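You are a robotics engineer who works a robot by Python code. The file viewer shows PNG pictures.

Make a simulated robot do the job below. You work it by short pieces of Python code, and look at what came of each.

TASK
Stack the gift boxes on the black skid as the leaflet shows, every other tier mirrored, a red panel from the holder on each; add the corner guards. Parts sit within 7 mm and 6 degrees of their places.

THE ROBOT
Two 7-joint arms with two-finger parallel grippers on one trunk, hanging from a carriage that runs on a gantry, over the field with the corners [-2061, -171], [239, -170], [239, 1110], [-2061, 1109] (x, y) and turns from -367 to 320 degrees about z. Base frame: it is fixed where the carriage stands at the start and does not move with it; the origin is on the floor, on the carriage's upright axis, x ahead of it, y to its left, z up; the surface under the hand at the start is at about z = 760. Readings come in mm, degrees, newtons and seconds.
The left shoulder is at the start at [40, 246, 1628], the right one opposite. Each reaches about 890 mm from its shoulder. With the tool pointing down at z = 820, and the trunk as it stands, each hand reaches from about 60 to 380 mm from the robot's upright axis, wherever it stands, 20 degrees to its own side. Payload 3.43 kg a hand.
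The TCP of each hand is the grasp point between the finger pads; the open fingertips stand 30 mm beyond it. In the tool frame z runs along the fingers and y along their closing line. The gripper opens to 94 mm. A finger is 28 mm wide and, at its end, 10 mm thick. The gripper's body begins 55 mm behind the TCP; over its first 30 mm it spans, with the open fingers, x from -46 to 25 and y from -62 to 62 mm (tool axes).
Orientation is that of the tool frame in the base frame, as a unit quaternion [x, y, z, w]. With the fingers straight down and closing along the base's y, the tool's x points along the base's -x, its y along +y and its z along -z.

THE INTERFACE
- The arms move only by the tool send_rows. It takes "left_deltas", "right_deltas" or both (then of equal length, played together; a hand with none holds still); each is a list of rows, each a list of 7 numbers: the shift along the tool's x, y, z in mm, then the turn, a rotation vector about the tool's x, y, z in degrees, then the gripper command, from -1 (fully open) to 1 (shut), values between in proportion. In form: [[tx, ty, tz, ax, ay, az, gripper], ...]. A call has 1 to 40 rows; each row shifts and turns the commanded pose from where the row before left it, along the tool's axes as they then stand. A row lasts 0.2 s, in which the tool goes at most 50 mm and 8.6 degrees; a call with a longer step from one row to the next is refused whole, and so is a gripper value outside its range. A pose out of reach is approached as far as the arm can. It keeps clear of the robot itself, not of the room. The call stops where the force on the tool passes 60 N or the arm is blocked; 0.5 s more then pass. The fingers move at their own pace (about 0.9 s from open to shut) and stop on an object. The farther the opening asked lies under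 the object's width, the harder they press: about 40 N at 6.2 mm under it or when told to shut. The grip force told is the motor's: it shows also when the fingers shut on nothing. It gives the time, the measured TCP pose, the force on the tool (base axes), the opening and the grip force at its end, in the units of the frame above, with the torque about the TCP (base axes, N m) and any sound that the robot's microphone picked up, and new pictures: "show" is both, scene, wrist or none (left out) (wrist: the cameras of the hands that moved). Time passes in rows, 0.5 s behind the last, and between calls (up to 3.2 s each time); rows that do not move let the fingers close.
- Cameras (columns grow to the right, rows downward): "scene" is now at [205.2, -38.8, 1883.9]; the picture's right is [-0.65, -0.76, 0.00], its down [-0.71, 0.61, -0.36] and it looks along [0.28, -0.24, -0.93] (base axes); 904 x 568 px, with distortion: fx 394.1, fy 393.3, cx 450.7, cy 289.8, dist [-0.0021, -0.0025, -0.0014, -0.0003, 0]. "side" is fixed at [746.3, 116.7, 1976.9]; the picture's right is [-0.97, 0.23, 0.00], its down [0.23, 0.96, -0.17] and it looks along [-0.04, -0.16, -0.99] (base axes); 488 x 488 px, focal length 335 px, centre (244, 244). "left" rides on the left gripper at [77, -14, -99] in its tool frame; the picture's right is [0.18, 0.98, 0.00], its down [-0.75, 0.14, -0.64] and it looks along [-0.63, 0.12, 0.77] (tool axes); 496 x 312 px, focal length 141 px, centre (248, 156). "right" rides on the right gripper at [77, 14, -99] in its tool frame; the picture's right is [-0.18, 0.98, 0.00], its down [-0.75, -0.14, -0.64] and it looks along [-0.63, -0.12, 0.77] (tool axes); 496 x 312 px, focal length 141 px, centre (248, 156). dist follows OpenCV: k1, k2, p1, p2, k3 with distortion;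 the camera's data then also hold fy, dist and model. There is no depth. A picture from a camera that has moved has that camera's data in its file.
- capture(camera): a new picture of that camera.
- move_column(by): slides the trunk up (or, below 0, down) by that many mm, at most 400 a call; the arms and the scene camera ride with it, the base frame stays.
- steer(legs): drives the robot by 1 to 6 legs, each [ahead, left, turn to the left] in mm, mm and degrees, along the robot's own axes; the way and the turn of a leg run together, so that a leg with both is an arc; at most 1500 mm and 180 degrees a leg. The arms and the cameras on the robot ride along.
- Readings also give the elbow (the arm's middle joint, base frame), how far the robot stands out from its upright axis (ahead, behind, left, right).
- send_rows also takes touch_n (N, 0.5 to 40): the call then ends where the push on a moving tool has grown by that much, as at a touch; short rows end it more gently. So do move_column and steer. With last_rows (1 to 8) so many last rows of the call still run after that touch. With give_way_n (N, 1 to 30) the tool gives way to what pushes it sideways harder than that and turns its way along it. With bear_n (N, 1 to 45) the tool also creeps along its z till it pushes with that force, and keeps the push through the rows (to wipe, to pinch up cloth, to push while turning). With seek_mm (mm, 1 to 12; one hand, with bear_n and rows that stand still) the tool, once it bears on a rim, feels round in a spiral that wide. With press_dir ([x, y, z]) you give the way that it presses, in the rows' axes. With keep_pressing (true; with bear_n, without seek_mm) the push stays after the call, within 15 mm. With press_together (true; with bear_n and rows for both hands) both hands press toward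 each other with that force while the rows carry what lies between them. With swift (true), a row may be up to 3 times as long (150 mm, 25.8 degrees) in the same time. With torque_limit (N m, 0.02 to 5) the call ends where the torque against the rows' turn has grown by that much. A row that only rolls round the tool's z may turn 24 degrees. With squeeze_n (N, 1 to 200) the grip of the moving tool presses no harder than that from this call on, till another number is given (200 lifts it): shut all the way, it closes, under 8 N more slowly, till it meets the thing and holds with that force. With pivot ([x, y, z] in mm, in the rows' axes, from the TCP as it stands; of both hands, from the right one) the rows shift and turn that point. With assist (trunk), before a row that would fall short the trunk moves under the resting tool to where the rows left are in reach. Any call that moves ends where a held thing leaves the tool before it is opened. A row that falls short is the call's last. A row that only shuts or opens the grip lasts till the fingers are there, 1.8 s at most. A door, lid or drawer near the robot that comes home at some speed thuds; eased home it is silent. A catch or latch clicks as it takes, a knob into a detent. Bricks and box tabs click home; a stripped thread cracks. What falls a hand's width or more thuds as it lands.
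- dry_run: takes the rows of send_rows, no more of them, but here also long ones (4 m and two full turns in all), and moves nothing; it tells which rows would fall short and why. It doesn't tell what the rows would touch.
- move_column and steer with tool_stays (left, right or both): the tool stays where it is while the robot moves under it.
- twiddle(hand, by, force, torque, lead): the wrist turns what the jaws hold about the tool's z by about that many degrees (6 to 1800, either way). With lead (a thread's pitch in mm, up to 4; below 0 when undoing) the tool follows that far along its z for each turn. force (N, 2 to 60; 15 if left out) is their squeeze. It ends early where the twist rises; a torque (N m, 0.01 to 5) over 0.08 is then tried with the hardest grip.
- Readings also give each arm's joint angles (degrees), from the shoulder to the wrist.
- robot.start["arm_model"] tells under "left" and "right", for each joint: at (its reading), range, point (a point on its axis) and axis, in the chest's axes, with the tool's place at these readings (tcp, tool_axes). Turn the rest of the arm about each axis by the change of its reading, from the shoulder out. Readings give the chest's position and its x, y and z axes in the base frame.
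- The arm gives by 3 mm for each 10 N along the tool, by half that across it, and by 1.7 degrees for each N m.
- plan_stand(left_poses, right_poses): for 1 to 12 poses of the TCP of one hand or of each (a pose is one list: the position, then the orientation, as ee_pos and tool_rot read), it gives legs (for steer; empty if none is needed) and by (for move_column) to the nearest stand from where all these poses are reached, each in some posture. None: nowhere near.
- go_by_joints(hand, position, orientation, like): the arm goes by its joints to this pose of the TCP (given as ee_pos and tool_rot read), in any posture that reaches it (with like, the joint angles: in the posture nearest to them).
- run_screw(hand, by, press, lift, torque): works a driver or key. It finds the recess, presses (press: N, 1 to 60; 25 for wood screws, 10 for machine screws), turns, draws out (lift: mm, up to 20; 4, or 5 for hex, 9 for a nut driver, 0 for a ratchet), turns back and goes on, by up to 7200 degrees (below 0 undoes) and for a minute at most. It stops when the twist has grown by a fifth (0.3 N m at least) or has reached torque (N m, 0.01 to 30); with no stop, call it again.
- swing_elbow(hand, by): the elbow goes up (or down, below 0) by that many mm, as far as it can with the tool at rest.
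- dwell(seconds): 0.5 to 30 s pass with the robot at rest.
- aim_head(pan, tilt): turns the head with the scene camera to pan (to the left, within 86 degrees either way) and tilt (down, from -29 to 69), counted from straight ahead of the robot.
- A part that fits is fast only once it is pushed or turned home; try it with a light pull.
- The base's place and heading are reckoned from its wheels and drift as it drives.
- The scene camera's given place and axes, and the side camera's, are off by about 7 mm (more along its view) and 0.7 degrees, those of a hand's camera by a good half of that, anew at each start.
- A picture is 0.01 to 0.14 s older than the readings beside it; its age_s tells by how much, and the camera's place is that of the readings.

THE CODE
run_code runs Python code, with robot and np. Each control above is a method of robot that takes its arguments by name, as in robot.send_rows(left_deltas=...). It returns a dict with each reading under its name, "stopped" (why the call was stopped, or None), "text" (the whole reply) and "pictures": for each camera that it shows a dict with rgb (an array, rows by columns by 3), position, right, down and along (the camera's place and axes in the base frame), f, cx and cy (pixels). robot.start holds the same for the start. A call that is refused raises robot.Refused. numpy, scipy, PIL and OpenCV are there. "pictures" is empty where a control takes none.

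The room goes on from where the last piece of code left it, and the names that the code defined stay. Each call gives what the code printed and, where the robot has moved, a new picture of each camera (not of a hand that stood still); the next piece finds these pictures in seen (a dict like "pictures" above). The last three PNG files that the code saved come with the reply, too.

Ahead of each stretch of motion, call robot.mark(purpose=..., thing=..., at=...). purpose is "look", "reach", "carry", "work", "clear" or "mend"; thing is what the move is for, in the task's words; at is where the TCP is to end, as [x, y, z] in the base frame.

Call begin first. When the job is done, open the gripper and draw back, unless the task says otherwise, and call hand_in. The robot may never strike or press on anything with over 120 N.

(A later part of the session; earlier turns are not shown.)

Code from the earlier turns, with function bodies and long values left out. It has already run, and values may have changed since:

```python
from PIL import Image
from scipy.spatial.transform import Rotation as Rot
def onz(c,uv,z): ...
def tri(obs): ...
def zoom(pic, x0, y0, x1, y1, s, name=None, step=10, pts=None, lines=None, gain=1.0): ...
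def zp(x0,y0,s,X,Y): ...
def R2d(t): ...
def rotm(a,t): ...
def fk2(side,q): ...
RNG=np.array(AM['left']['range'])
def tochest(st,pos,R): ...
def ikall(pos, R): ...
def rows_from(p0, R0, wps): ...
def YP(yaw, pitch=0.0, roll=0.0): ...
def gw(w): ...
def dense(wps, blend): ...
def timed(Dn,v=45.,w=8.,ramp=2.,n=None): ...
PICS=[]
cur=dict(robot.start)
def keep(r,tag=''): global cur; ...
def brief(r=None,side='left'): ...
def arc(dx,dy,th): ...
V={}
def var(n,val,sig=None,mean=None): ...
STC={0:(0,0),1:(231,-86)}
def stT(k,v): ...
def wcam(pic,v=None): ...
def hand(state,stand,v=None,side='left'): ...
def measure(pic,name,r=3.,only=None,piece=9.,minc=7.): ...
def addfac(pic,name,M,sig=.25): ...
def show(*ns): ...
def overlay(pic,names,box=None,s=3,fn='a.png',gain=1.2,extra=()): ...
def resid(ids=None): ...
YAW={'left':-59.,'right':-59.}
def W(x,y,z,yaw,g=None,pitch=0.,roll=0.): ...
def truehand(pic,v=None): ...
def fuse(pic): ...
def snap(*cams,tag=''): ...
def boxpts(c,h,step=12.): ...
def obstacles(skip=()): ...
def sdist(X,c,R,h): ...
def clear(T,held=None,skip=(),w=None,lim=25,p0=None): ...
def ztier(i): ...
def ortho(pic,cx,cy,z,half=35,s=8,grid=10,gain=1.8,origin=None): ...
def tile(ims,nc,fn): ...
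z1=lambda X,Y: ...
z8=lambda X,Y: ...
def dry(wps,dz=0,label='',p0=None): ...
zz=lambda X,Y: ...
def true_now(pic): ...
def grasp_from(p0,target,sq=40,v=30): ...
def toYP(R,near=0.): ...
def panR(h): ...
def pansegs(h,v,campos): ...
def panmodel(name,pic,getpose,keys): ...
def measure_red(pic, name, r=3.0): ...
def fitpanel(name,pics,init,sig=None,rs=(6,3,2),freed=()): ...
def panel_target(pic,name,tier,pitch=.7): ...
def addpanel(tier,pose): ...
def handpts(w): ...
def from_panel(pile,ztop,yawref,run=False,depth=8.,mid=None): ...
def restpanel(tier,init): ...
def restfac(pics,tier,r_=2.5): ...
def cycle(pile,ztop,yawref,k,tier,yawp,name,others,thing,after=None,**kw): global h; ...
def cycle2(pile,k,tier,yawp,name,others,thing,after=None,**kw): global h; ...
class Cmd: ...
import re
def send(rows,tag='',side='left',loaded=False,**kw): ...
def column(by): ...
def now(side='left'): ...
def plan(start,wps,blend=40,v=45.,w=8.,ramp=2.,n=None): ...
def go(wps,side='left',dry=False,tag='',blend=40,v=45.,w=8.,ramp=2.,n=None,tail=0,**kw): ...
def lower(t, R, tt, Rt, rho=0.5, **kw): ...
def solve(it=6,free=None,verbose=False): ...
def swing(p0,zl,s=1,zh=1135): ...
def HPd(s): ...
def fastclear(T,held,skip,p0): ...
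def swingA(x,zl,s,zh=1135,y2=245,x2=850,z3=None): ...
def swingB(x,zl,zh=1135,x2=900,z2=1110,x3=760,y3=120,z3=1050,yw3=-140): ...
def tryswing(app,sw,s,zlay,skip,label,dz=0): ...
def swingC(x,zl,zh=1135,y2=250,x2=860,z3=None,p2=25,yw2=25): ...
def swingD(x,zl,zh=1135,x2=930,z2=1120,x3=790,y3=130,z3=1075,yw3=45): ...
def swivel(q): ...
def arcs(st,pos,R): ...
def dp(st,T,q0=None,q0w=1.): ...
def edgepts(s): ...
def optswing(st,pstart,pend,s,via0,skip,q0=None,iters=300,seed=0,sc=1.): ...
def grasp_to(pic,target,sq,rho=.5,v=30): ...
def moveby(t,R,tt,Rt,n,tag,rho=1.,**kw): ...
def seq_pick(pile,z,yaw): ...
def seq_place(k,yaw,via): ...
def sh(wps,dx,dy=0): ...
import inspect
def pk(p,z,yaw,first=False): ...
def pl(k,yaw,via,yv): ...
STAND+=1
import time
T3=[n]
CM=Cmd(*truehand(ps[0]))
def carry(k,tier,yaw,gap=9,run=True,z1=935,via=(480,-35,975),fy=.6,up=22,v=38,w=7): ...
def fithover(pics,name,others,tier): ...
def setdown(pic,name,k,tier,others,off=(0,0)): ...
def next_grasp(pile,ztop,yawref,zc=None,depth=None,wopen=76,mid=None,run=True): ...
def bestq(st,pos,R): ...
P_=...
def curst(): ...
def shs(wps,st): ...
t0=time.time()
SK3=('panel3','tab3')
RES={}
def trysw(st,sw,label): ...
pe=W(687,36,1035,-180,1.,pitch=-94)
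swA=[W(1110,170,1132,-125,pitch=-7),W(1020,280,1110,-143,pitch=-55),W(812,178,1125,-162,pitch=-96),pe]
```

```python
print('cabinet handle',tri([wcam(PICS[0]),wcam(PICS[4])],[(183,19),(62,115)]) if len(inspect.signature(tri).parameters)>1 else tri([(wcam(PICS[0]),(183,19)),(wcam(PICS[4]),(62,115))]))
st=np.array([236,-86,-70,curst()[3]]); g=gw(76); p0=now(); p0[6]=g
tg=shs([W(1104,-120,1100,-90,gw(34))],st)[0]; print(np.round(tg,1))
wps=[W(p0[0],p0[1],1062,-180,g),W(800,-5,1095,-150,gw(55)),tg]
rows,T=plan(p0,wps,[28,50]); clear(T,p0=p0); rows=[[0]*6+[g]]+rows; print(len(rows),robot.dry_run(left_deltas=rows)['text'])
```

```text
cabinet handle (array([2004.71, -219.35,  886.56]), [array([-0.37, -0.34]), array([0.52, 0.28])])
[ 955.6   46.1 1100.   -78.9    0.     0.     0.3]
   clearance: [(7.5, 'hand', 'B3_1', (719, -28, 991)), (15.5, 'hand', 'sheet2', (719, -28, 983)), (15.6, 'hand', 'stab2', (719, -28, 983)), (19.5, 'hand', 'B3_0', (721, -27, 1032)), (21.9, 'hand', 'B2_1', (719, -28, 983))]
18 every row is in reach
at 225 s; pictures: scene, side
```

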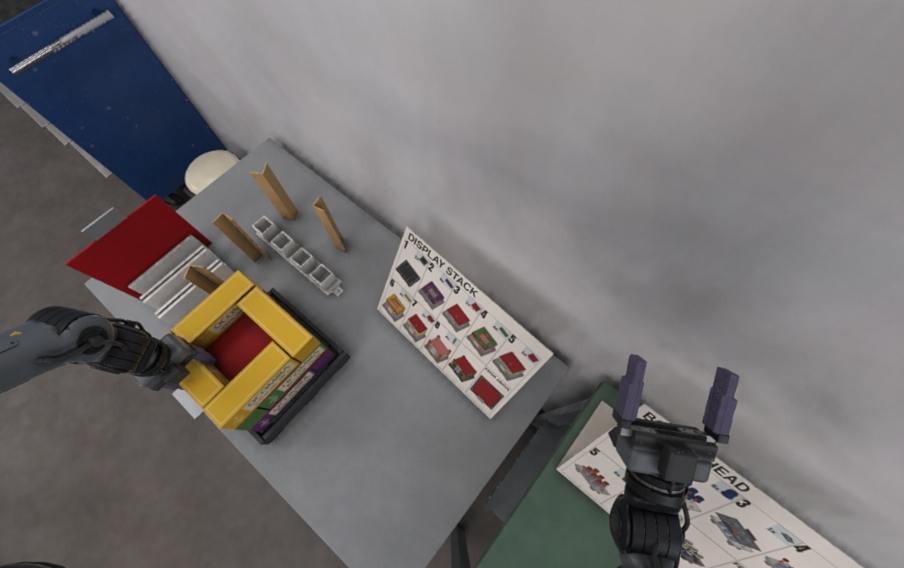

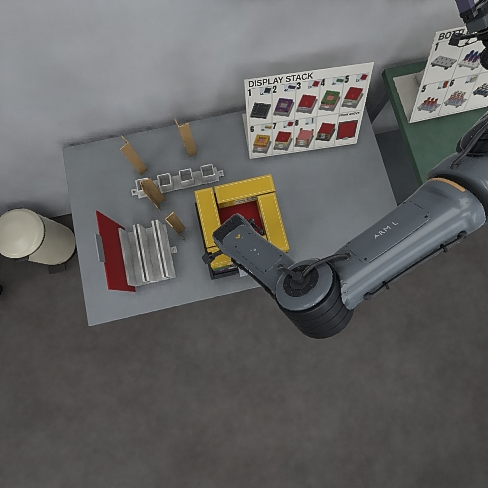

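```python
robot.mark(purpose='reach',thing='red panel',at=[1104.,-120.,1100.])
YAW['left']=tg[3]; r=send(rows,'to tab3 a')
ps=snap('left','scene','side',tag='tier 3 done')
def trysw(st,sw,label):
    app=shs([W(1104,-120,1039.5,-90),W(1104,-120,1134,-90)],st)
    p1=np.array(W(1104,-120,1134,-90)); Dn=dense([p1]+sw,80); T=timed(Dn,n=34)
    wps=app+shs([list(t) for t in T]+[W(689,32,997,-180,pitch=-93),W(689,92,1006,-180,pitch=-79),W(689,100,1080,-180,pitch=-45)],st)
    rows=rows_from(CM.t,CM.R,[(np.array(w_[:3]),YP(*w_[3:6]),1) for w_ in wps])
    d=robot.dry_run(left_deltas=rows)['text']; X=np.vstack([HPd(-1)[::2]@YP(*t[3:6]).T+t[:3] for t in T])
    print(label,len(timed(Dn,34,6,3)),fastclear(T,HPd(-1)[::2],SK3,p1),'max x',X[:,0].max().round(),d[:160])
trysw(st,RES[(237,-86,-70,1528)][1][4],'opt'); trysw(st,swA,'A')
overlay(ps[2],T3,(180,160,310,290),8,'a.png')
```

```text
t 230.4 stop: None | pos [ 955.5   43.7 1098.5] ypr [-79.04   0.02  -0.16] w 34.3 gf 0.0 F [0.8, 0.0, 0.4] T [-0.01, 0.01, 0.0] 
   q [66.5, 60.4, -124.0, 15.5, -54.5, 46.0, 44.3] chest [97.4, -87.0, 1528.4]
   reading - command [ 0.02 -2.33 -1.5  -0.16 -0.02 -0.09]
opt 28 (28.5, 'B3_1') max x 1353.0 left hand would fall short: row 23, 24, 25, 26, 27, 28, 29, 30, 31, 32, 33, 34, 35, 36, 37, 38, 39 (row 23: joint 2, 3 at its end (1 is at the shoulder); short 
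A 33 (28.5, 'B3_1') max x 1251.0 left hand would fall short: row 30, 31, 32, 33, 34, 35, 36, 37, 38, 39 (row 30: joint 2, 3 at its end (1 is at the shoulder); short by 32.0 mm and 3.0 degrees;
at 230 s; pictures: scene, left, side, a.png
```

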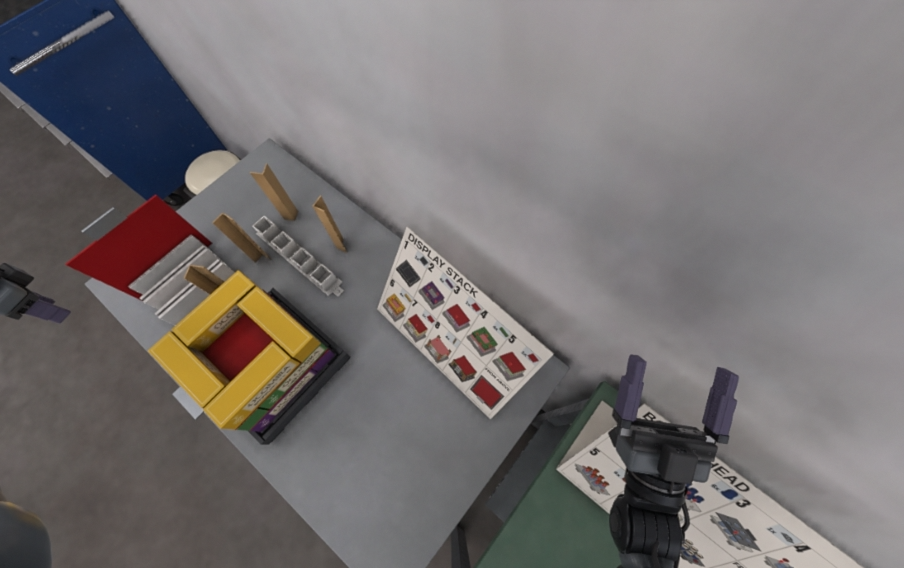

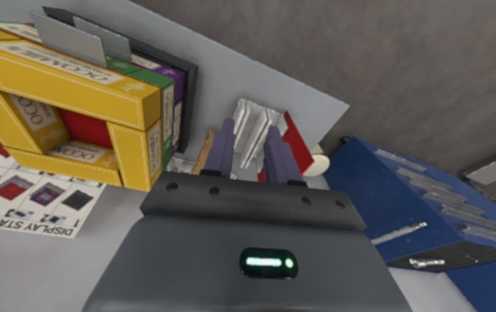

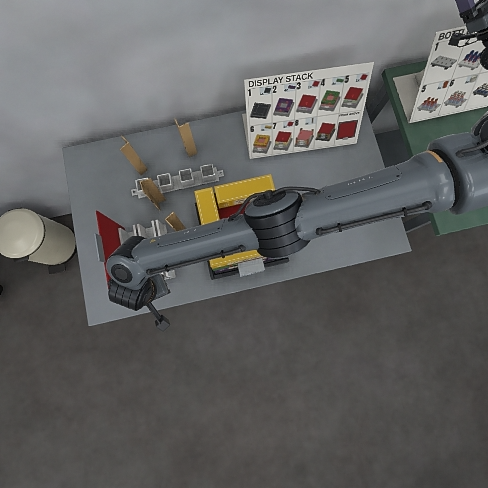

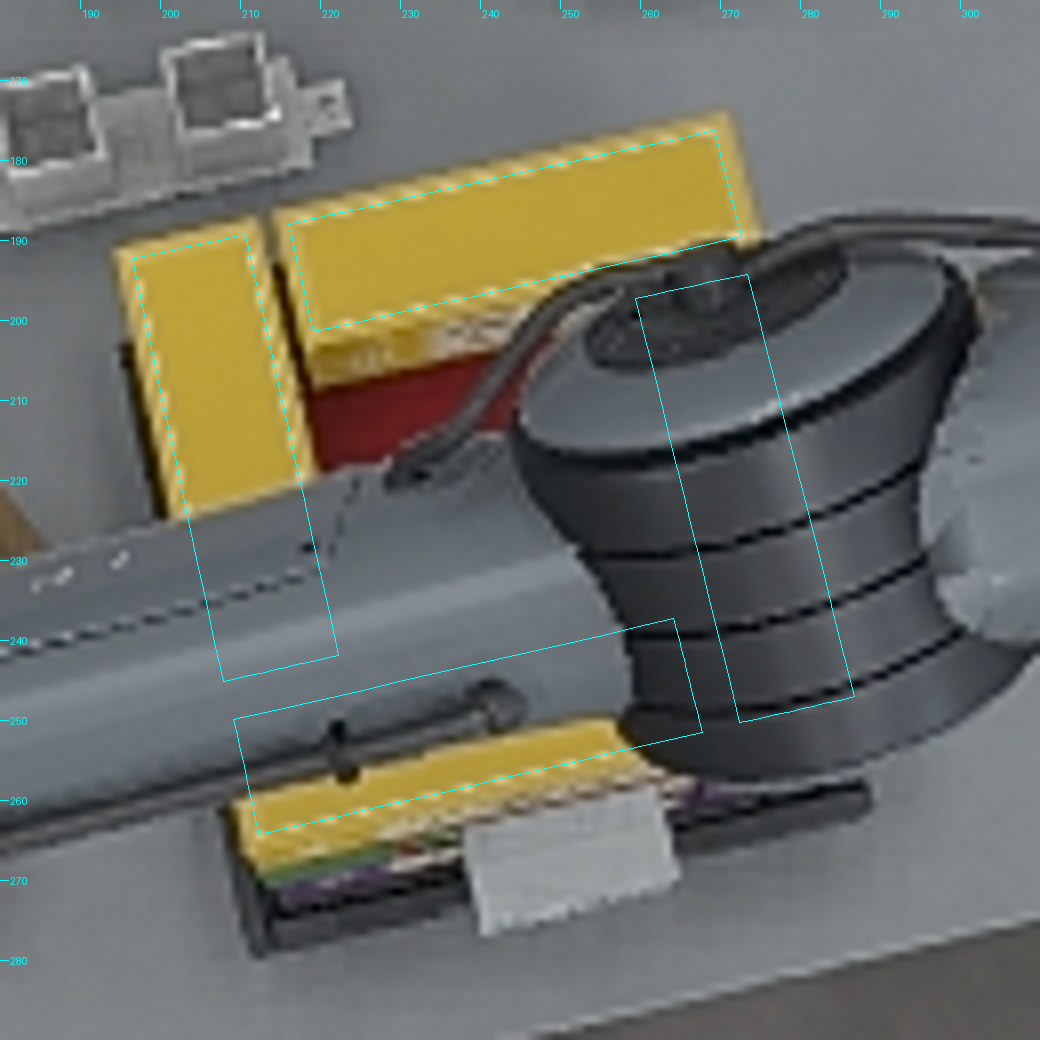

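```python
def tryq(st,sw,n=34):
    app=shs([W(1104,-120,1100,-90),W(1104,-120,1039.5,-90),W(1104,-120,1134,-90)],st)
    p1=np.array(W(1104,-120,1134,-90)); Dn=dense([p1]+sw,80); T=timed(Dn,n=n)
    wps=app+shs([list(t) for t in T]+[W(689,32,997,-180,pitch=-93),W(689,92,1006,-180,pitch=-79),W(689,100,1080,-180,pitch=-45)],st)
    rows=rows_from(CM.t,CM.R,[(np.array(w_[:3]),YP(*w_[3:6]),1) for w_ in wps])
    d=robot.dry_run(left_deltas=rows)['text']
    if 'every row' in d: return 'OK'
    m=re.search(r'\(row (\d+): ([^;(]*)',d); return m.group(1)+' '+m.group(2)[:22] if m else d[:60]
swO=RES[(237,-86,-70,1528)][1][4]
swB=[W(1090,200,1130,-132,pitch=-7),W(1005,290,1100,-143,pitch=-55),W(812,178,1130,-162,pitch=-96),pe]
swC=[W(1060,170,1132,-100,pitch=-7),W(960,280,1110,-120,pitch=-55),W(812,178,1125,-155,pitch=-96),pe]
swD=[W(1060,170,1132,-140,pitch=0),W(900,300,1080,-175,pitch=-40),W(760,220,1110,-180,pitch=-90),pe]
t0=time.time()
for y0 in (-86,-130):
  for hd in (-70,-80):
    for z in (1490,1528,1555):
        st_=np.array([236,y0,hd,z]); print(st_,[tryq(st_,s_) for s_ in (swO,swA,swB,swC,swD)],round(time.time()-t0))
```

```text
[ 236  -86  -70 1490] ['25 joint 2, 3 at its end ', '32 joint 2, 3 at its end ', '32 joint 2, 3 at its end ', '23 joint 2, 3 at its end ', '25 joint 3 at its end '] 4
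[ 236  -86  -70 1528] ['24 joint 2, 3 at its end ', 'OK', 'OK', '22 joint 2, 3 at its end ', '22 joint 3 at its end '] 7
[ 236  -86  -70 1555] ['2 joint 3 at its end ', '2 joint 3 at its end ', '2 joint 3 at its end ', '2 joint 3 at its end ', '2 joint 3 at its end '] 11
[ 236  -86  -80 1490] ['21 joint 2, 3 at its end ', '29 joint 2, 3 at its end ', '29 joint 2, 3 at its end ', '20 joint 2, 3 at its end ', '22 joint 3 at its end '] 16
[ 236  -86  -80 1528] ['OK', 'OK', '23 the arm is stretched', 'OK', '25 the arm is stretched'] 20
[ 236  -86  -80 1555] ['26 joint 3, 4 at its end ', '21 the arm is stretched', '20 the arm is stretched', '19 joint 2, 3 at its end ', '23 the arm is stretched'] 24
[ 236 -130  -70 1490] ['25 joint 2, 3 at its end ', '31 joint 2, 3 at its end ', '31 joint 2, 3 at its end ', '23 joint 2, 3 at its end ', '21 joint 3 at its end '] 28
[ 236 -130  -70 1528] ['25 joint 3, 4 at its end ', '23 the arm is stretched', '22 the arm is stretched', '22 joint 2, 3 at its end ', '24 the arm is stretched'] 32
[ 236 -130  -70 1555] ['25 joint 3, 4 at its end ', '20 the arm is stretched', '13 joint 3 at its end ', '22 joint 2, 3 at its end ', '19 joint 3 at its end '] 36
[ 236 -130  -80 1490] ['21 joint 2, 3 at its end ', '20 joint 3 at its end ', '13 joint 3 at its end ', '19 joint 2, 3 at its end ', '19 joint 3 at its end '] 42
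[ 236 -130  -80 1528] ['26 joint 3, 4 at its end ', '18 the arm is stretched', '17 joint 1 at its end ', '19 joint 2, 3 at its end ', '21 the arm is stretched'] 48
[ 236 -130  -80 1555] ['40 joint 1 at its end ', '16 the arm is stretched', '15 the arm is stretched', 'OK', '20 the arm is stretched'] 53
at 230 s; pictures: scene, side
```

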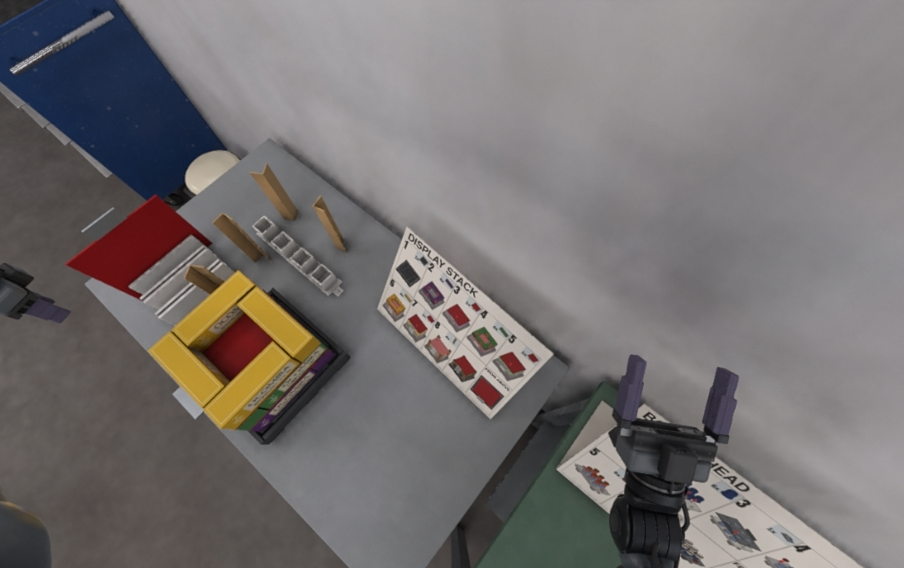

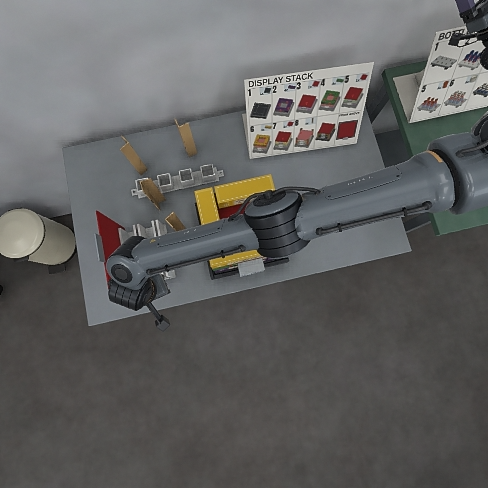

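```python
def fam(st,pos,R,step=12):
    pc,Rc=tochest(st,pos,R); o=ikall(pc,Rc); Q=o[0]; m=np.minimum(Q-RNG[:,0],RNG[:,1]-Q).min(1); k=np.nonzero((Q[:,1]<=100)&(m>-12))[0]
    L=sorted((round(swivel(Q[i])),round(m[i]),round(o[1][i][2]+st[3]),tuple(Q[i].round().astype(int).tolist())) for i in k); last=-999
    for a in L:
        if a[0]-last>=step: print('  ',a); last=a[0]
print(swivel(np.array(cur['left_joint angles'])),cur['left_elbow'])
for z in (1100,1134): print(z); fam(st,(1104,-120,z),YP(-90))
```

```text
148.36476632379328 [657.1, 5.3, 1435.8]
1100
   (-177, 15, 1464, (74, 65, -132, 28, -48, 43, 52))
   (-55, 20, 1384, (29, 55, 42, 22, -53, -75, -32))
   (-39, 24, 1369, (27, 52, 47, 26, -50, -79, -36))
   (-24, 31, 1349, (26, 48, 53, 33, -42, -84, -44))
   (-12, 27, 1331, (25, 44, 55, 39, -30, -88, -56))
   (0, 24, 1316, (26, 40, 53, 44, 2, -91, -84))
   (14, 27, 1334, (32, 41, 48, 38, 33, -88, -112))
   (28, 29, 1355, (38, 42, 47, 31, 45, -83, -124))
   (49, 21, 1378, (44, 44, 48, 23, 52, -77, -132))
   (171, -12, 1483, (84, 58, 159, 35, 38, 44, 132))
1134
   (-175, 23, 1476, (77, 67, -123, 25, -61, 37, 40))
   (-76, 16, 1413, (34, 60, 34, 18, -65, -72, -20))
   (-51, 22, 1393, (31, 56, 44, 24, -62, -79, -24))
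   (-38, 25, 1378, (29, 54, 49, 28, -59, -84, -28))
   (-22, 25, 1357, (27, 49, 55, 35, -52, -90, -36))
   (-9, 21, 1332, (26, 44, 58, 44, -36, -94, -52))
   (3, 19, 1318, (27, 40, 50, 49, 16, -96, -96))
   (16, 23, 1347, (35, 42, 43, 39, 47, -92, -124))
   (34, 26, 1375, (42, 44, 42, 30, 58, -85, -136))
   (46, 23, 1388, (46, 45, 44, 25, 61, -81, -140))
   (67, 18, 1407, (51, 46, 46, 20, 64, -75, -144))
   (166, 1, 1511, (93, 56, 146, 40, 44, 42, 136))
   (178, 4, 1473, (80, 58, 143, 24, 62, 37, 156))
at 230 s; pictures: none, as the robot has not moved
```

```python
c0=curst(); q0=np.array(cur['left_joint angles'])
def c2w(stn,p): return rotm((0,0,1),np.radians(stn[2]))@p+np.array([stn[0],stn[1],stn[3]])
def simj(stn,qa,qb,n=10):
    for u in np.linspace(0,1,n+1):
        p,R,Pn=fk2('left',qa+(qb-qa)*u)[:3]; Rz=rotm((0,0,1),np.radians(stn[2])); print('  ',c2w(stn,p).round(),(Rz@R[:,2]).round(2),'elbow',c2w(stn,Pn[3]).round())
for qb in ((26,48,53,33,-42,-84,-44),(26,40,53,44,2,-91,-84),(29,55,42,22,-53,-75,-32)):
    print(qb); simj(c0,q0,np.array(qb,float),8)
print('from the new stand, tool staying'); fam(st,(955.5,44,1100),YP(-79),step=15)
```

```text
(26, 48, 53, 33, -42, -84, -44)
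   [ 957.   45. 1100.] [-0. -0. -1.] elbow [ 657.    8. 1437.]
   [ 966.  -21. 1069.] [ 0.11 -0.08 -0.99] elbow [ 653.   -2. 1426.]
   [ 977.  -79. 1057.] [ 0.22 -0.14 -0.96] elbow [ 650.   -7. 1417.]
   [ 990. -120. 1061.] [ 0.32 -0.17 -0.93] elbow [ 647.   -9. 1409.]
   [1004. -136. 1075.] [ 0.38 -0.14 -0.91] elbow [ 644.   -5. 1400.]
   [1013. -123. 1091.] [ 0.39 -0.09 -0.92] elbow [ 639.    4. 1389.]
   [1013.  -84. 1102.] [ 0.33 -0.02 -0.94] elbow [ 634.   16. 1378.]
   [ 996.  -26. 1106.] [ 0.2   0.01 -0.98] elbow [ 626.   33. 1364.]
   [ 958.   42. 1102.] [ 0.01 -0.02 -1.  ] elbow [ 615.   52. 1350.]
(26, 40, 53, 44, 2, -91, -84)
   [ 957.   45. 1100.] [-0. -0. -1.] elbow [ 657.    8. 1437.]
   [ 978.  -51. 1064.] [ 0.16 -0.13 -0.98] elbow [ 653.   -7. 1424.]
   [1001. -140. 1060.] [ 0.35 -0.24 -0.91] elbow [ 648.  -18. 1412.]
   [1029. -200. 1084.] [ 0.52 -0.28 -0.8 ] elbow [ 643.  -24. 1400.]
   [1056. -214. 1118.] [ 0.65 -0.2  -0.73] elbow [ 637.  -24. 1387.]
   [1073. -178. 1143.] [ 0.68 -0.04 -0.73] elbow [ 630.  -19. 1373.]
   [1065. -108. 1146.] [ 0.56  0.11 -0.82] elbow [ 622.   -9. 1356.]
   [1025.  -25. 1127.] [ 0.31  0.15 -0.94] elbow [ 611.    5. 1338.]
   [ 955.   47. 1100.] [-0.01 -0.   -1.  ] elbow [ 596.   22. 1318.]
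(29, 55, 42, 22, -53, -75, -32)
   [ 957.   45. 1100.] [-0. -0. -1.] elbow [ 657.    8. 1437.]
   [ 969.    1. 1077.] [ 0.11 -0.06 -0.99] elbow [ 654.    3. 1429.]
   [ 980.  -34. 1067.] [ 0.2  -0.1  -0.97] elbow [ 652.    1. 1423.]
   [ 991.  -56. 1067.] [ 0.27 -0.1  -0.96] elbow [ 651.    3. 1418.]
   [ 999.  -62. 1073.] [ 0.31 -0.07 -0.95] elbow [ 649.    8. 1413.]
   [1002.  -52. 1082.] [ 0.3  -0.03 -0.95] elbow [ 647.   18. 1407.]
   [ 997.  -27. 1091.] [ 0.25  0.01 -0.97] elbow [ 643.   31. 1401.]
   [ 982.    8. 1097.] [ 0.14  0.02 -0.99] elbow [ 639.   46. 1393.]
   [ 957.   50. 1102.] [ 0.  0. -1.] elbow [ 632.   64. 1385.]
from the new stand, tool staying
   (-176, 8, 1618, (162, 68, 114, 91, -5, 20, 88))
   (-116, -11, 1482, (-77, 63, 56, 82, -67, -3, 48))
   (-97, 4, 1420, (-57, 56, 55, 79, -80, -16, 40))
   (-19, 0, 1239, (-10, 27, 57, 82, 67, -115, -132))
   (-4, 7, 1214, (0, 18, 74, 90, 17, -108, -100))
   (11, 5, 1224, (13, 18, 94, 87, -45, -110, -60))
   (76, -9, 1362, (52, 35, 102, 74, 93, -33, 148))
   (91, 0, 1403, (63, 37, 109, 77, 84, -21, 144))
   (112, 14, 1469, (79, 42, 117, 82, 70, -6, 136))
   (128, 25, 1519, (92, 47, 122, 85, 57, 4, 128))
   (147, 22, 1574, (111, 55, 125, 88, 39, 14, 116))
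   (163, 24, 1606, (130, 61, 123, 90, 20, 18, 104))
   (179, 17, 1618, (153, 67, 117, 91, 1, 20, 92))
at 230 s; pictures: none, as the robot has not moved
```

```python
robot.mark(purpose='reach',thing='red panel',at=[float(tg[0]),float(tg[1]),1105.])
Rs,ts=stT(STAND,V['st%d'%STAND]); pos=Rs.T@(np.array([tg[0],tg[1],1105.])-ts); Rq=Rs.T@YP(tg[3])
r=keep(robot.go_by_joints(hand='left',position=[float(a) for a in pos],orientation=[float(a) for a in Rot.from_matrix(Rq).as_quat()],like=[27,52,47,26,-50,-79,-36]),'elbow down'); brief(r)
CM=Cmd([tg[0],tg[1],1105.],YP(tg[3])); print(CM.obs(*hand(r,STAND)).round(2)); print(r['left_elbow'])
for y0,hd in ((-86,-70),(-86,-75),(-110,-70)):
    st_=np.array([236,y0,hd,curst()[3]]); print(st_,[tryq(st_,s_) for s_ in (swO,swA,swB,swC,swD)])
```

```text
t 235.9 stop: None | pos [ 955.5   45.3 1104.9] ypr [-79.04   0.15   0.18] w 34.3 gf 0.0 F [-0.1, -1.0, 0.9] T [-0.01, 0.04, 0.0] 
   q [28.1, 53.0, 46.1, 25.8, -52.3, -79.3, -33.4] chest [97.5, -87.1, 1527.6]
[ 0.02 -0.73 -0.1   0.15  0.18 -0.09]
[626.4, 59.9, 1372.0]
[ 236.   -86.   -70.  1527.6] ['OK', '20 joint 3, 4 at its end ', '19 joint 3, 4 at its end ', 'OK', '20 joint 3, 4 at its end ']
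[ 236.   -86.   -75.  1527.6] ['OK', '18 joint 3 at its end ', '18 joint 3 at its end ', 'OK', '20 joint 3, 4 at its end ']
[ 236.  -110.   -70.  1527.6] ['OK', '19 joint 3, 7 at its end ', '19 joint 3, 7 at its end ', 'OK', 'OK']
at 236 s; pictures: scene, left, side
```

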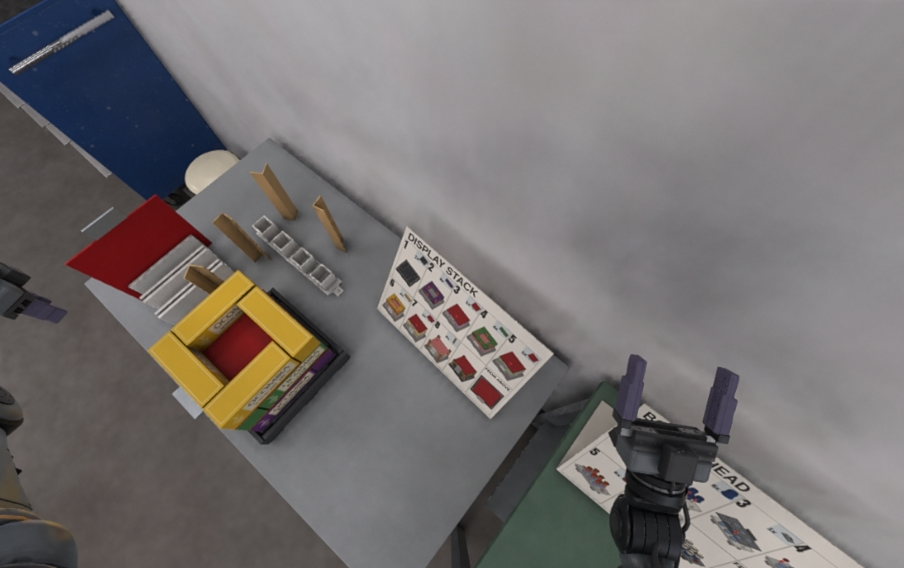

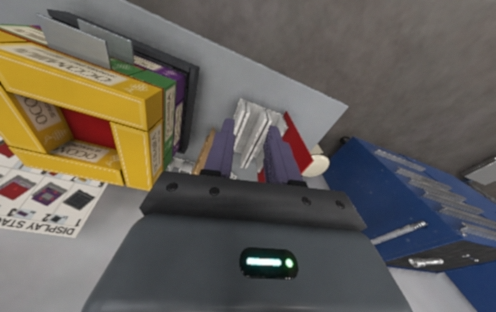

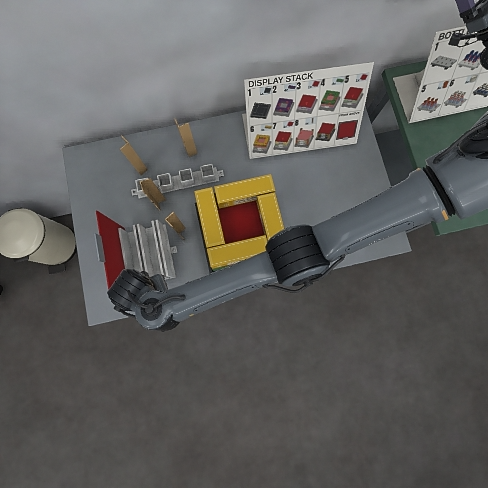

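```python
ps2=snap('scene',tag='guards from stand 2')
c0=np.array([97.3,-87.1,-58.94]); d=R2d(-c0[2])@(np.array([236,-86])-c0[:2]); leg=arc(d[0],d[1],-70-c0[2]); print(leg)
robot.mark(purpose='reach',thing='red panel',at=[1104.,-120.,1105.])
def drive(leg,tag,**kw):
    global STAND,CM
    r=keep(robot.steer(legs=[[float(a) for a in leg]],**kw),tag); brief(r); print('stopped:',r['stopped'],r['robot x, y, heading'],[l for l in r['text'].split('\n') if 'cut' in l or 'heard' in l or 'bump' in l])
    prev=V['st%d'%STAND].copy(); STAND+=1; STC[STAND]=tuple(r['chest position'][:2]); var('st%d'%STAND,prev,[4,4,.5]); YAW['left']+=leg[2]
    return r
r=drive(leg,'to panel stand')
ps=snap('left','scene','side',tag='over tab3'); print(curst())
```

```text
[58.87620120071647, 125.82664355236395, -11.060000000000002]
t 237.5 stop: None | pos [1106.9 -120.  1105.5] ypr [-90.16   0.08   0.24] w 34.3 gf 0.1 F [-0.3, -0.8, -0.1] T [0.01, 0.04, -0.02] 
   q [28.0, 53.0, 46.1, 25.9, -52.3, -79.3, -33.3] chest [239.7, -84.2, 1526.5]
stopped: None [239.8, -84.6, -70.2] []
[ 239.7   -84.2   -70.06 1526.5 ]
at 238 s; pictures: scene, right, left, side
```

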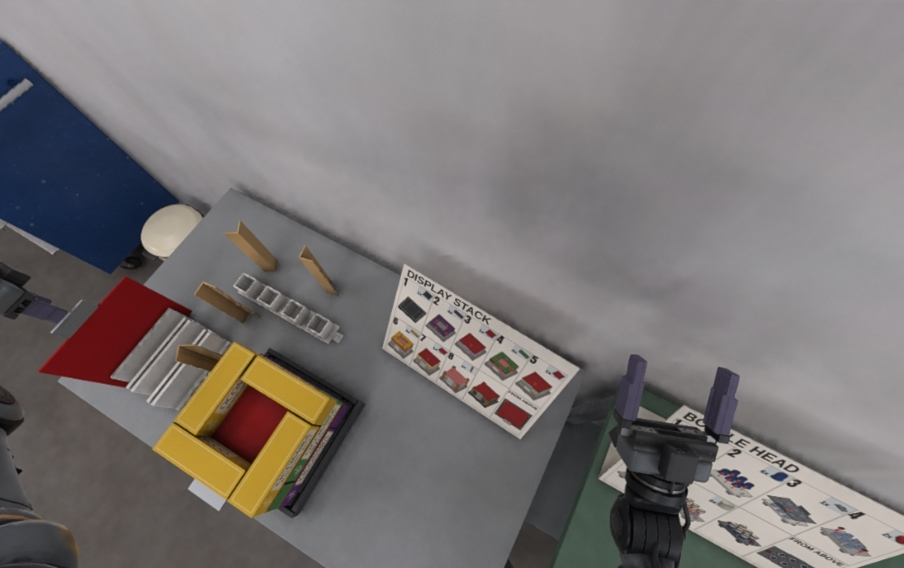

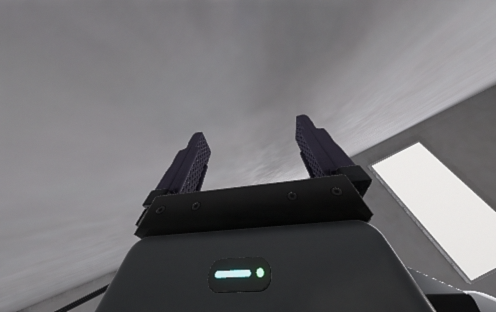

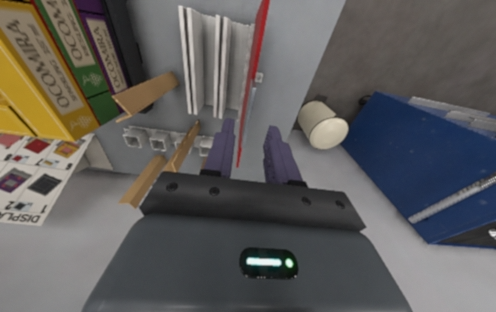

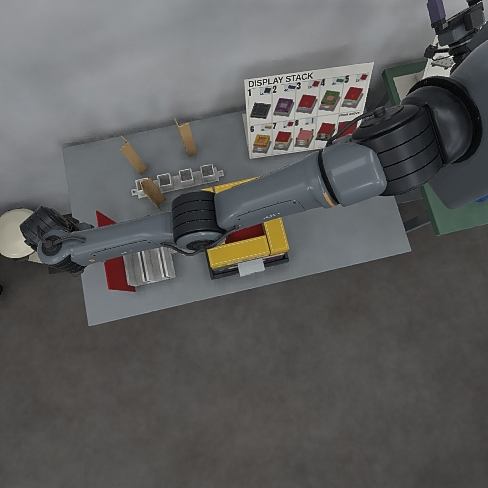

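```python
S_='st%d'%STAND
for r_ in (3,2,1.5):
    for n_ in T3: addfac(ps[1],n_,measure(ps[1],n_,r=r_))
    solve(it=4,free={S_,'n%d'%ps[1]['id']}); show(S_)
resid([ps[1]['id']])
tabm=[(np.array([1103+s_*2.2,-119.7-40,1047.5]),np.array([1103+s_*2.2,-119.7+40,1047.5])) for s_ in (1,-1)]+[(np.array([1103+s_*2.2,-119.7-119.3,1007.5]),np.array([1103+s_*2.2,-119.7+119.3,1007.5])) for s_ in (1,-1)]
overlay(ps[1],T3+['skid'],(30,260,380,530),4,'a.png',extra=tabm); overlay(ps[0],[],(200,0,310,190),6,'b.png',extra=tabm); zoom(ps[0],200,0,310,190,6,'c.png',gain=1.3)
print(truehand(ps[0])[0])
```

```text
st3 [ 1.17  0.81 -0.03] +- [1.08 1.32 0.11]
st3 [ 1.29  1.03 -0.04] +- [1.07 1.29 0.11]
st3 [ 1.25  1.06 -0.03] +- [1.07 1.29 0.11]
(127, 'B3_0') 19 0.36; (127, 'B3_3') 18 0.65; (127, 'B3_2') 18 0.44; (127, 'B3_1') 16 0.31; 
[1108.04 -119.25 1105.72]
at 238 s; pictures: a.png, b.png, c.png
```

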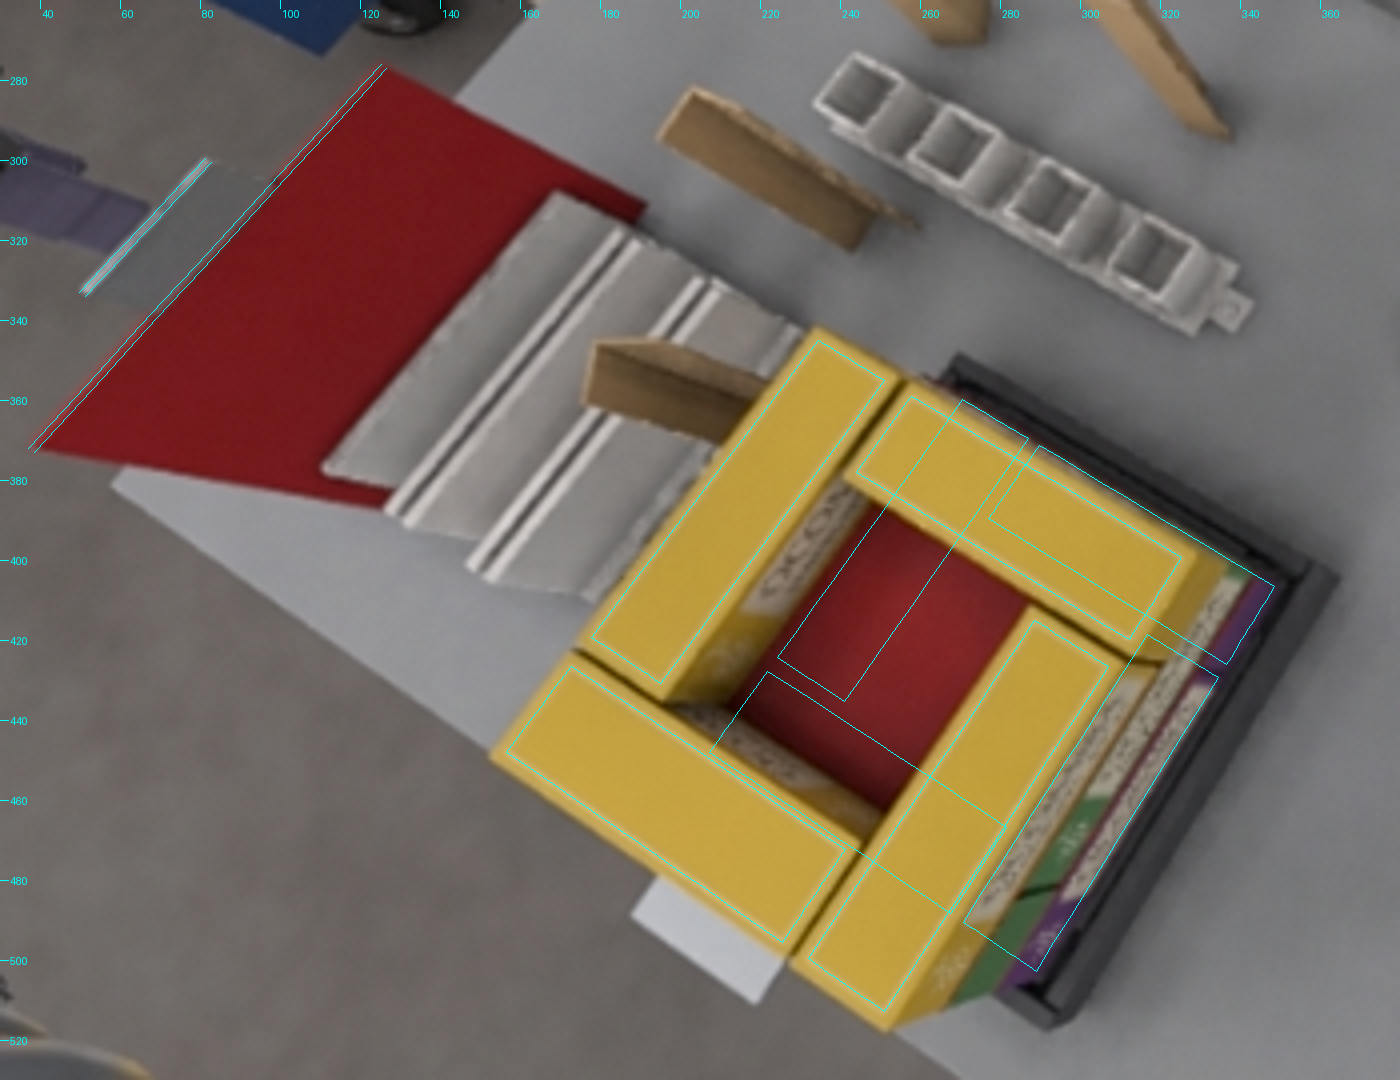

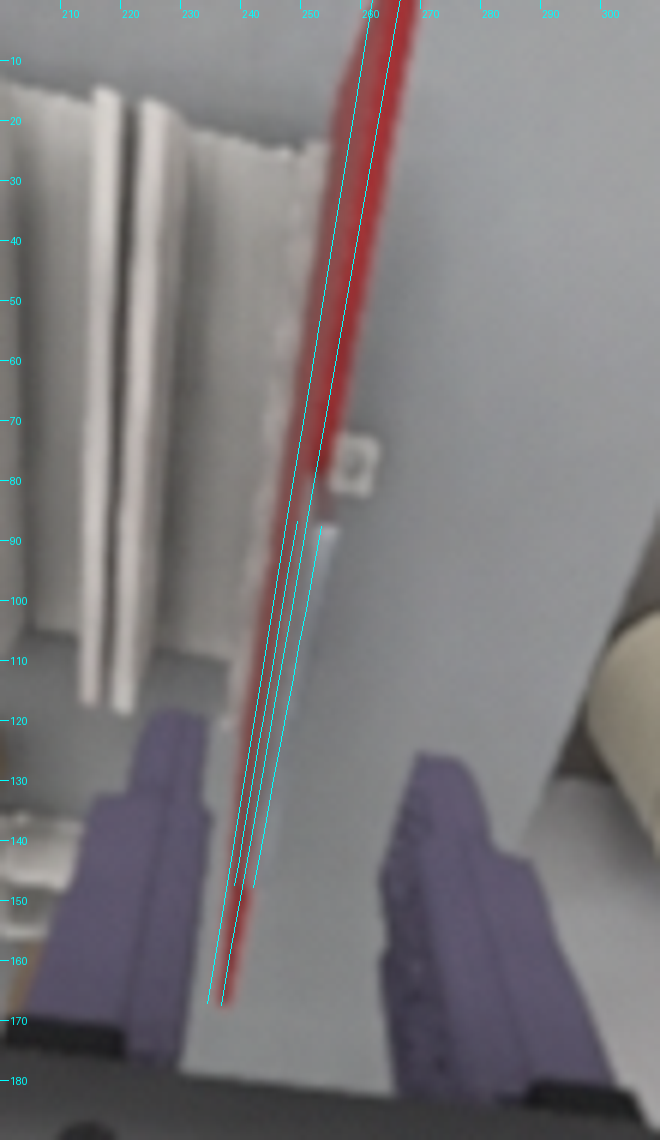

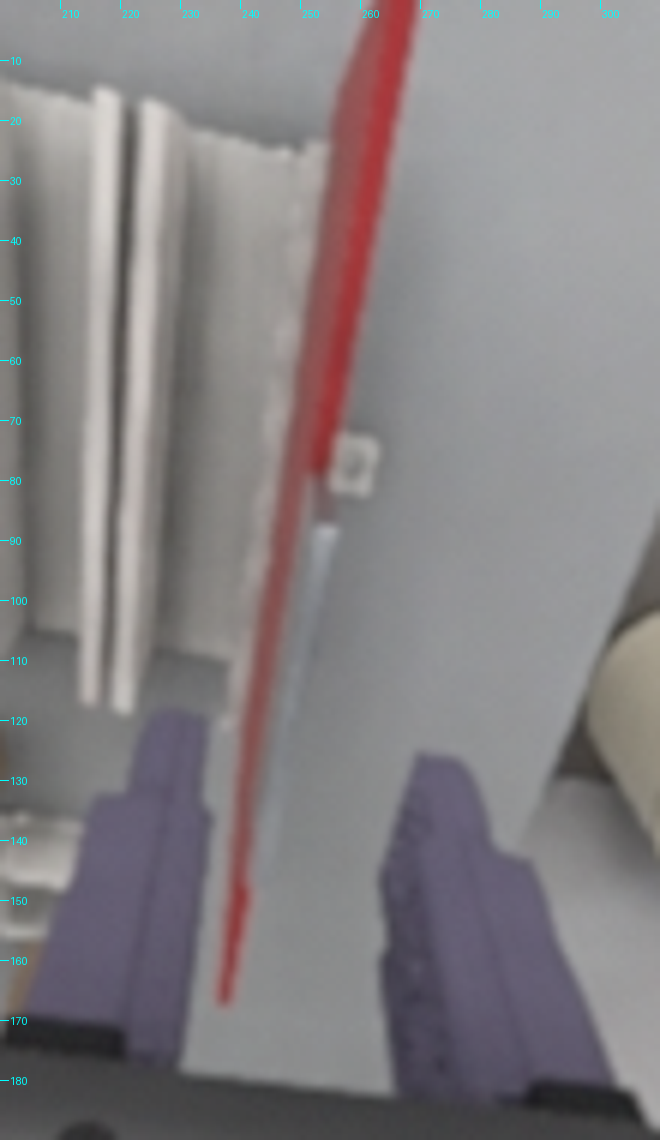

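```python
c=wcam(ps[0]); a=onz(c,zp(200,0,6,325,526),1047.5); b=onz(c,zp(200,0,6,222,1007),1007.5); e=onz(c,zp(200,0,6,319,476),1007.5); print(a,b,e)
t,R=truehand(ps[0]); CM=Cmd(t,R); CM.P[3:,3:]*=.5; YAW['left']=-90; print(now())
xt=float(np.ravel(a)[0]); print('tab x',xt)
tgt=W(xt-.2,-119.8,1039.3,-90,gw(34))
rows,T=plan(now(),[tgt],v=25,ramp=1.5); print(robot.dry_run(left_deltas=rows)['text'])
```

```text
[[1105.74  -79.57 1047.5 ]] [[1105.57 -239.61 1007.5 ]] [[1105.92  -79.71 1007.5 ]]
[1108.04 -119.25 1105.72  -90.17    0.06    0.19    0.28]
tab x 1105.7433390279027
every row is in reach
at 238 s; pictures: scene, side
```

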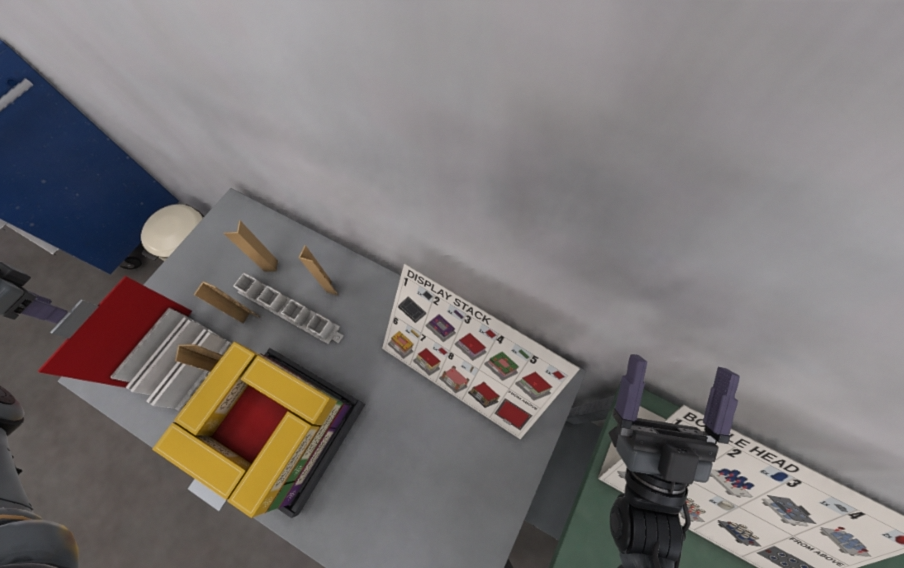

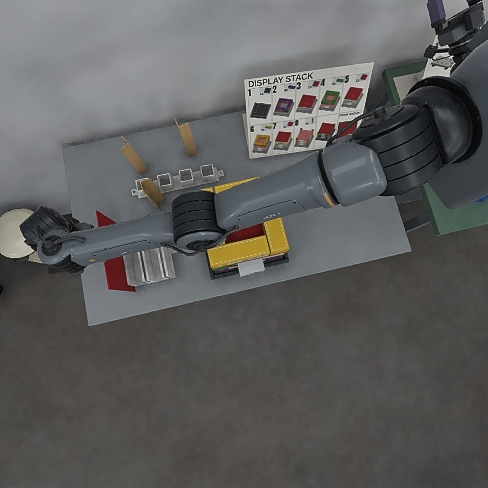

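```python
robot.mark(purpose='reach',thing='red panel',at=[float(a_) for a_ in tgt[:3]])
r=grasp_to(ps[0],tgt,200,v=25)
q=snap('left','scene',tag='grip tab3'); c=wcam(q[0]); print(truehand(q[0])[0])
tabm=[(np.array([xt+s_*2.2,-119.7-40,1047.5]),np.array([xt+s_*2.2,-119.7+40,1047.5])) for s_ in (1,-1)]+[(np.array([xt+s_*2.2,-119.7-119.3,1007.5]),np.array([xt+s_*2.2,-119.7+119.3,1007.5])) for s_ in (1,-1)]
overlay(q[0],[],(200,0,310,190),6,'a.png',extra=tabm)
old=[p for p in PICS if p['cam']=='left' and 'tab' in p['tag']]; print([(p['id'],p['tag']) for p in PICS if p['cam']=='left'][-32:])
```

```text
t 239.9 stop: None | pos [1104.6 -121.6 1038.6] ypr [-90.16   0.     0.16] w 9.1 gf 40.7 F [-0.2, -0.1, -0.2] T [0.03, 0.02, -0.01] 
   q [31.2, 51.3, 40.7, 15.0, -28.8, -69.9, -54.0] chest [239.1, -83.7, 1525.1]
   reading - command [ 0.29 -1.14 -0.7   0.16 -0.   -0.19]
[1105.78 -120.52 1038.99]
[(54, 'over G1'), (57, 'hover g1'), (60, 'set hg1'), (61, 'hover hg2'), (64, 'set hg2'), (65, 'hover hg3'), (68, 'set hg3'), (69, 'hover hg4'), (72, 'set hg4'), (73, 'over tab2'), (76, 'grip tab2'), (79, 'panel2 lifted'), (80, 'panel2 level'), (83, 'panel2 hover'), (86, 'panel2 down'), (89, 'before release 2'), (92, 'after panel 2'), (95, 'after slide'), (98, 'hover hY0'), (101, 'set hY0'), (102, 'hover hY3'), (105, 'after drop'), (108, 'regrasp'), (109, 'hover hY3'), (112, 'set hY3'), (114, 'hover hY2'), (117, 'set hY2'), (118, 'hover hY1'), (121, 'set hY1'), (122, 'tier 3 done'), (126, 'over tab3'), (129, 'grip tab3')]
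at 240 s; pictures: scene, left, side, a.png
```

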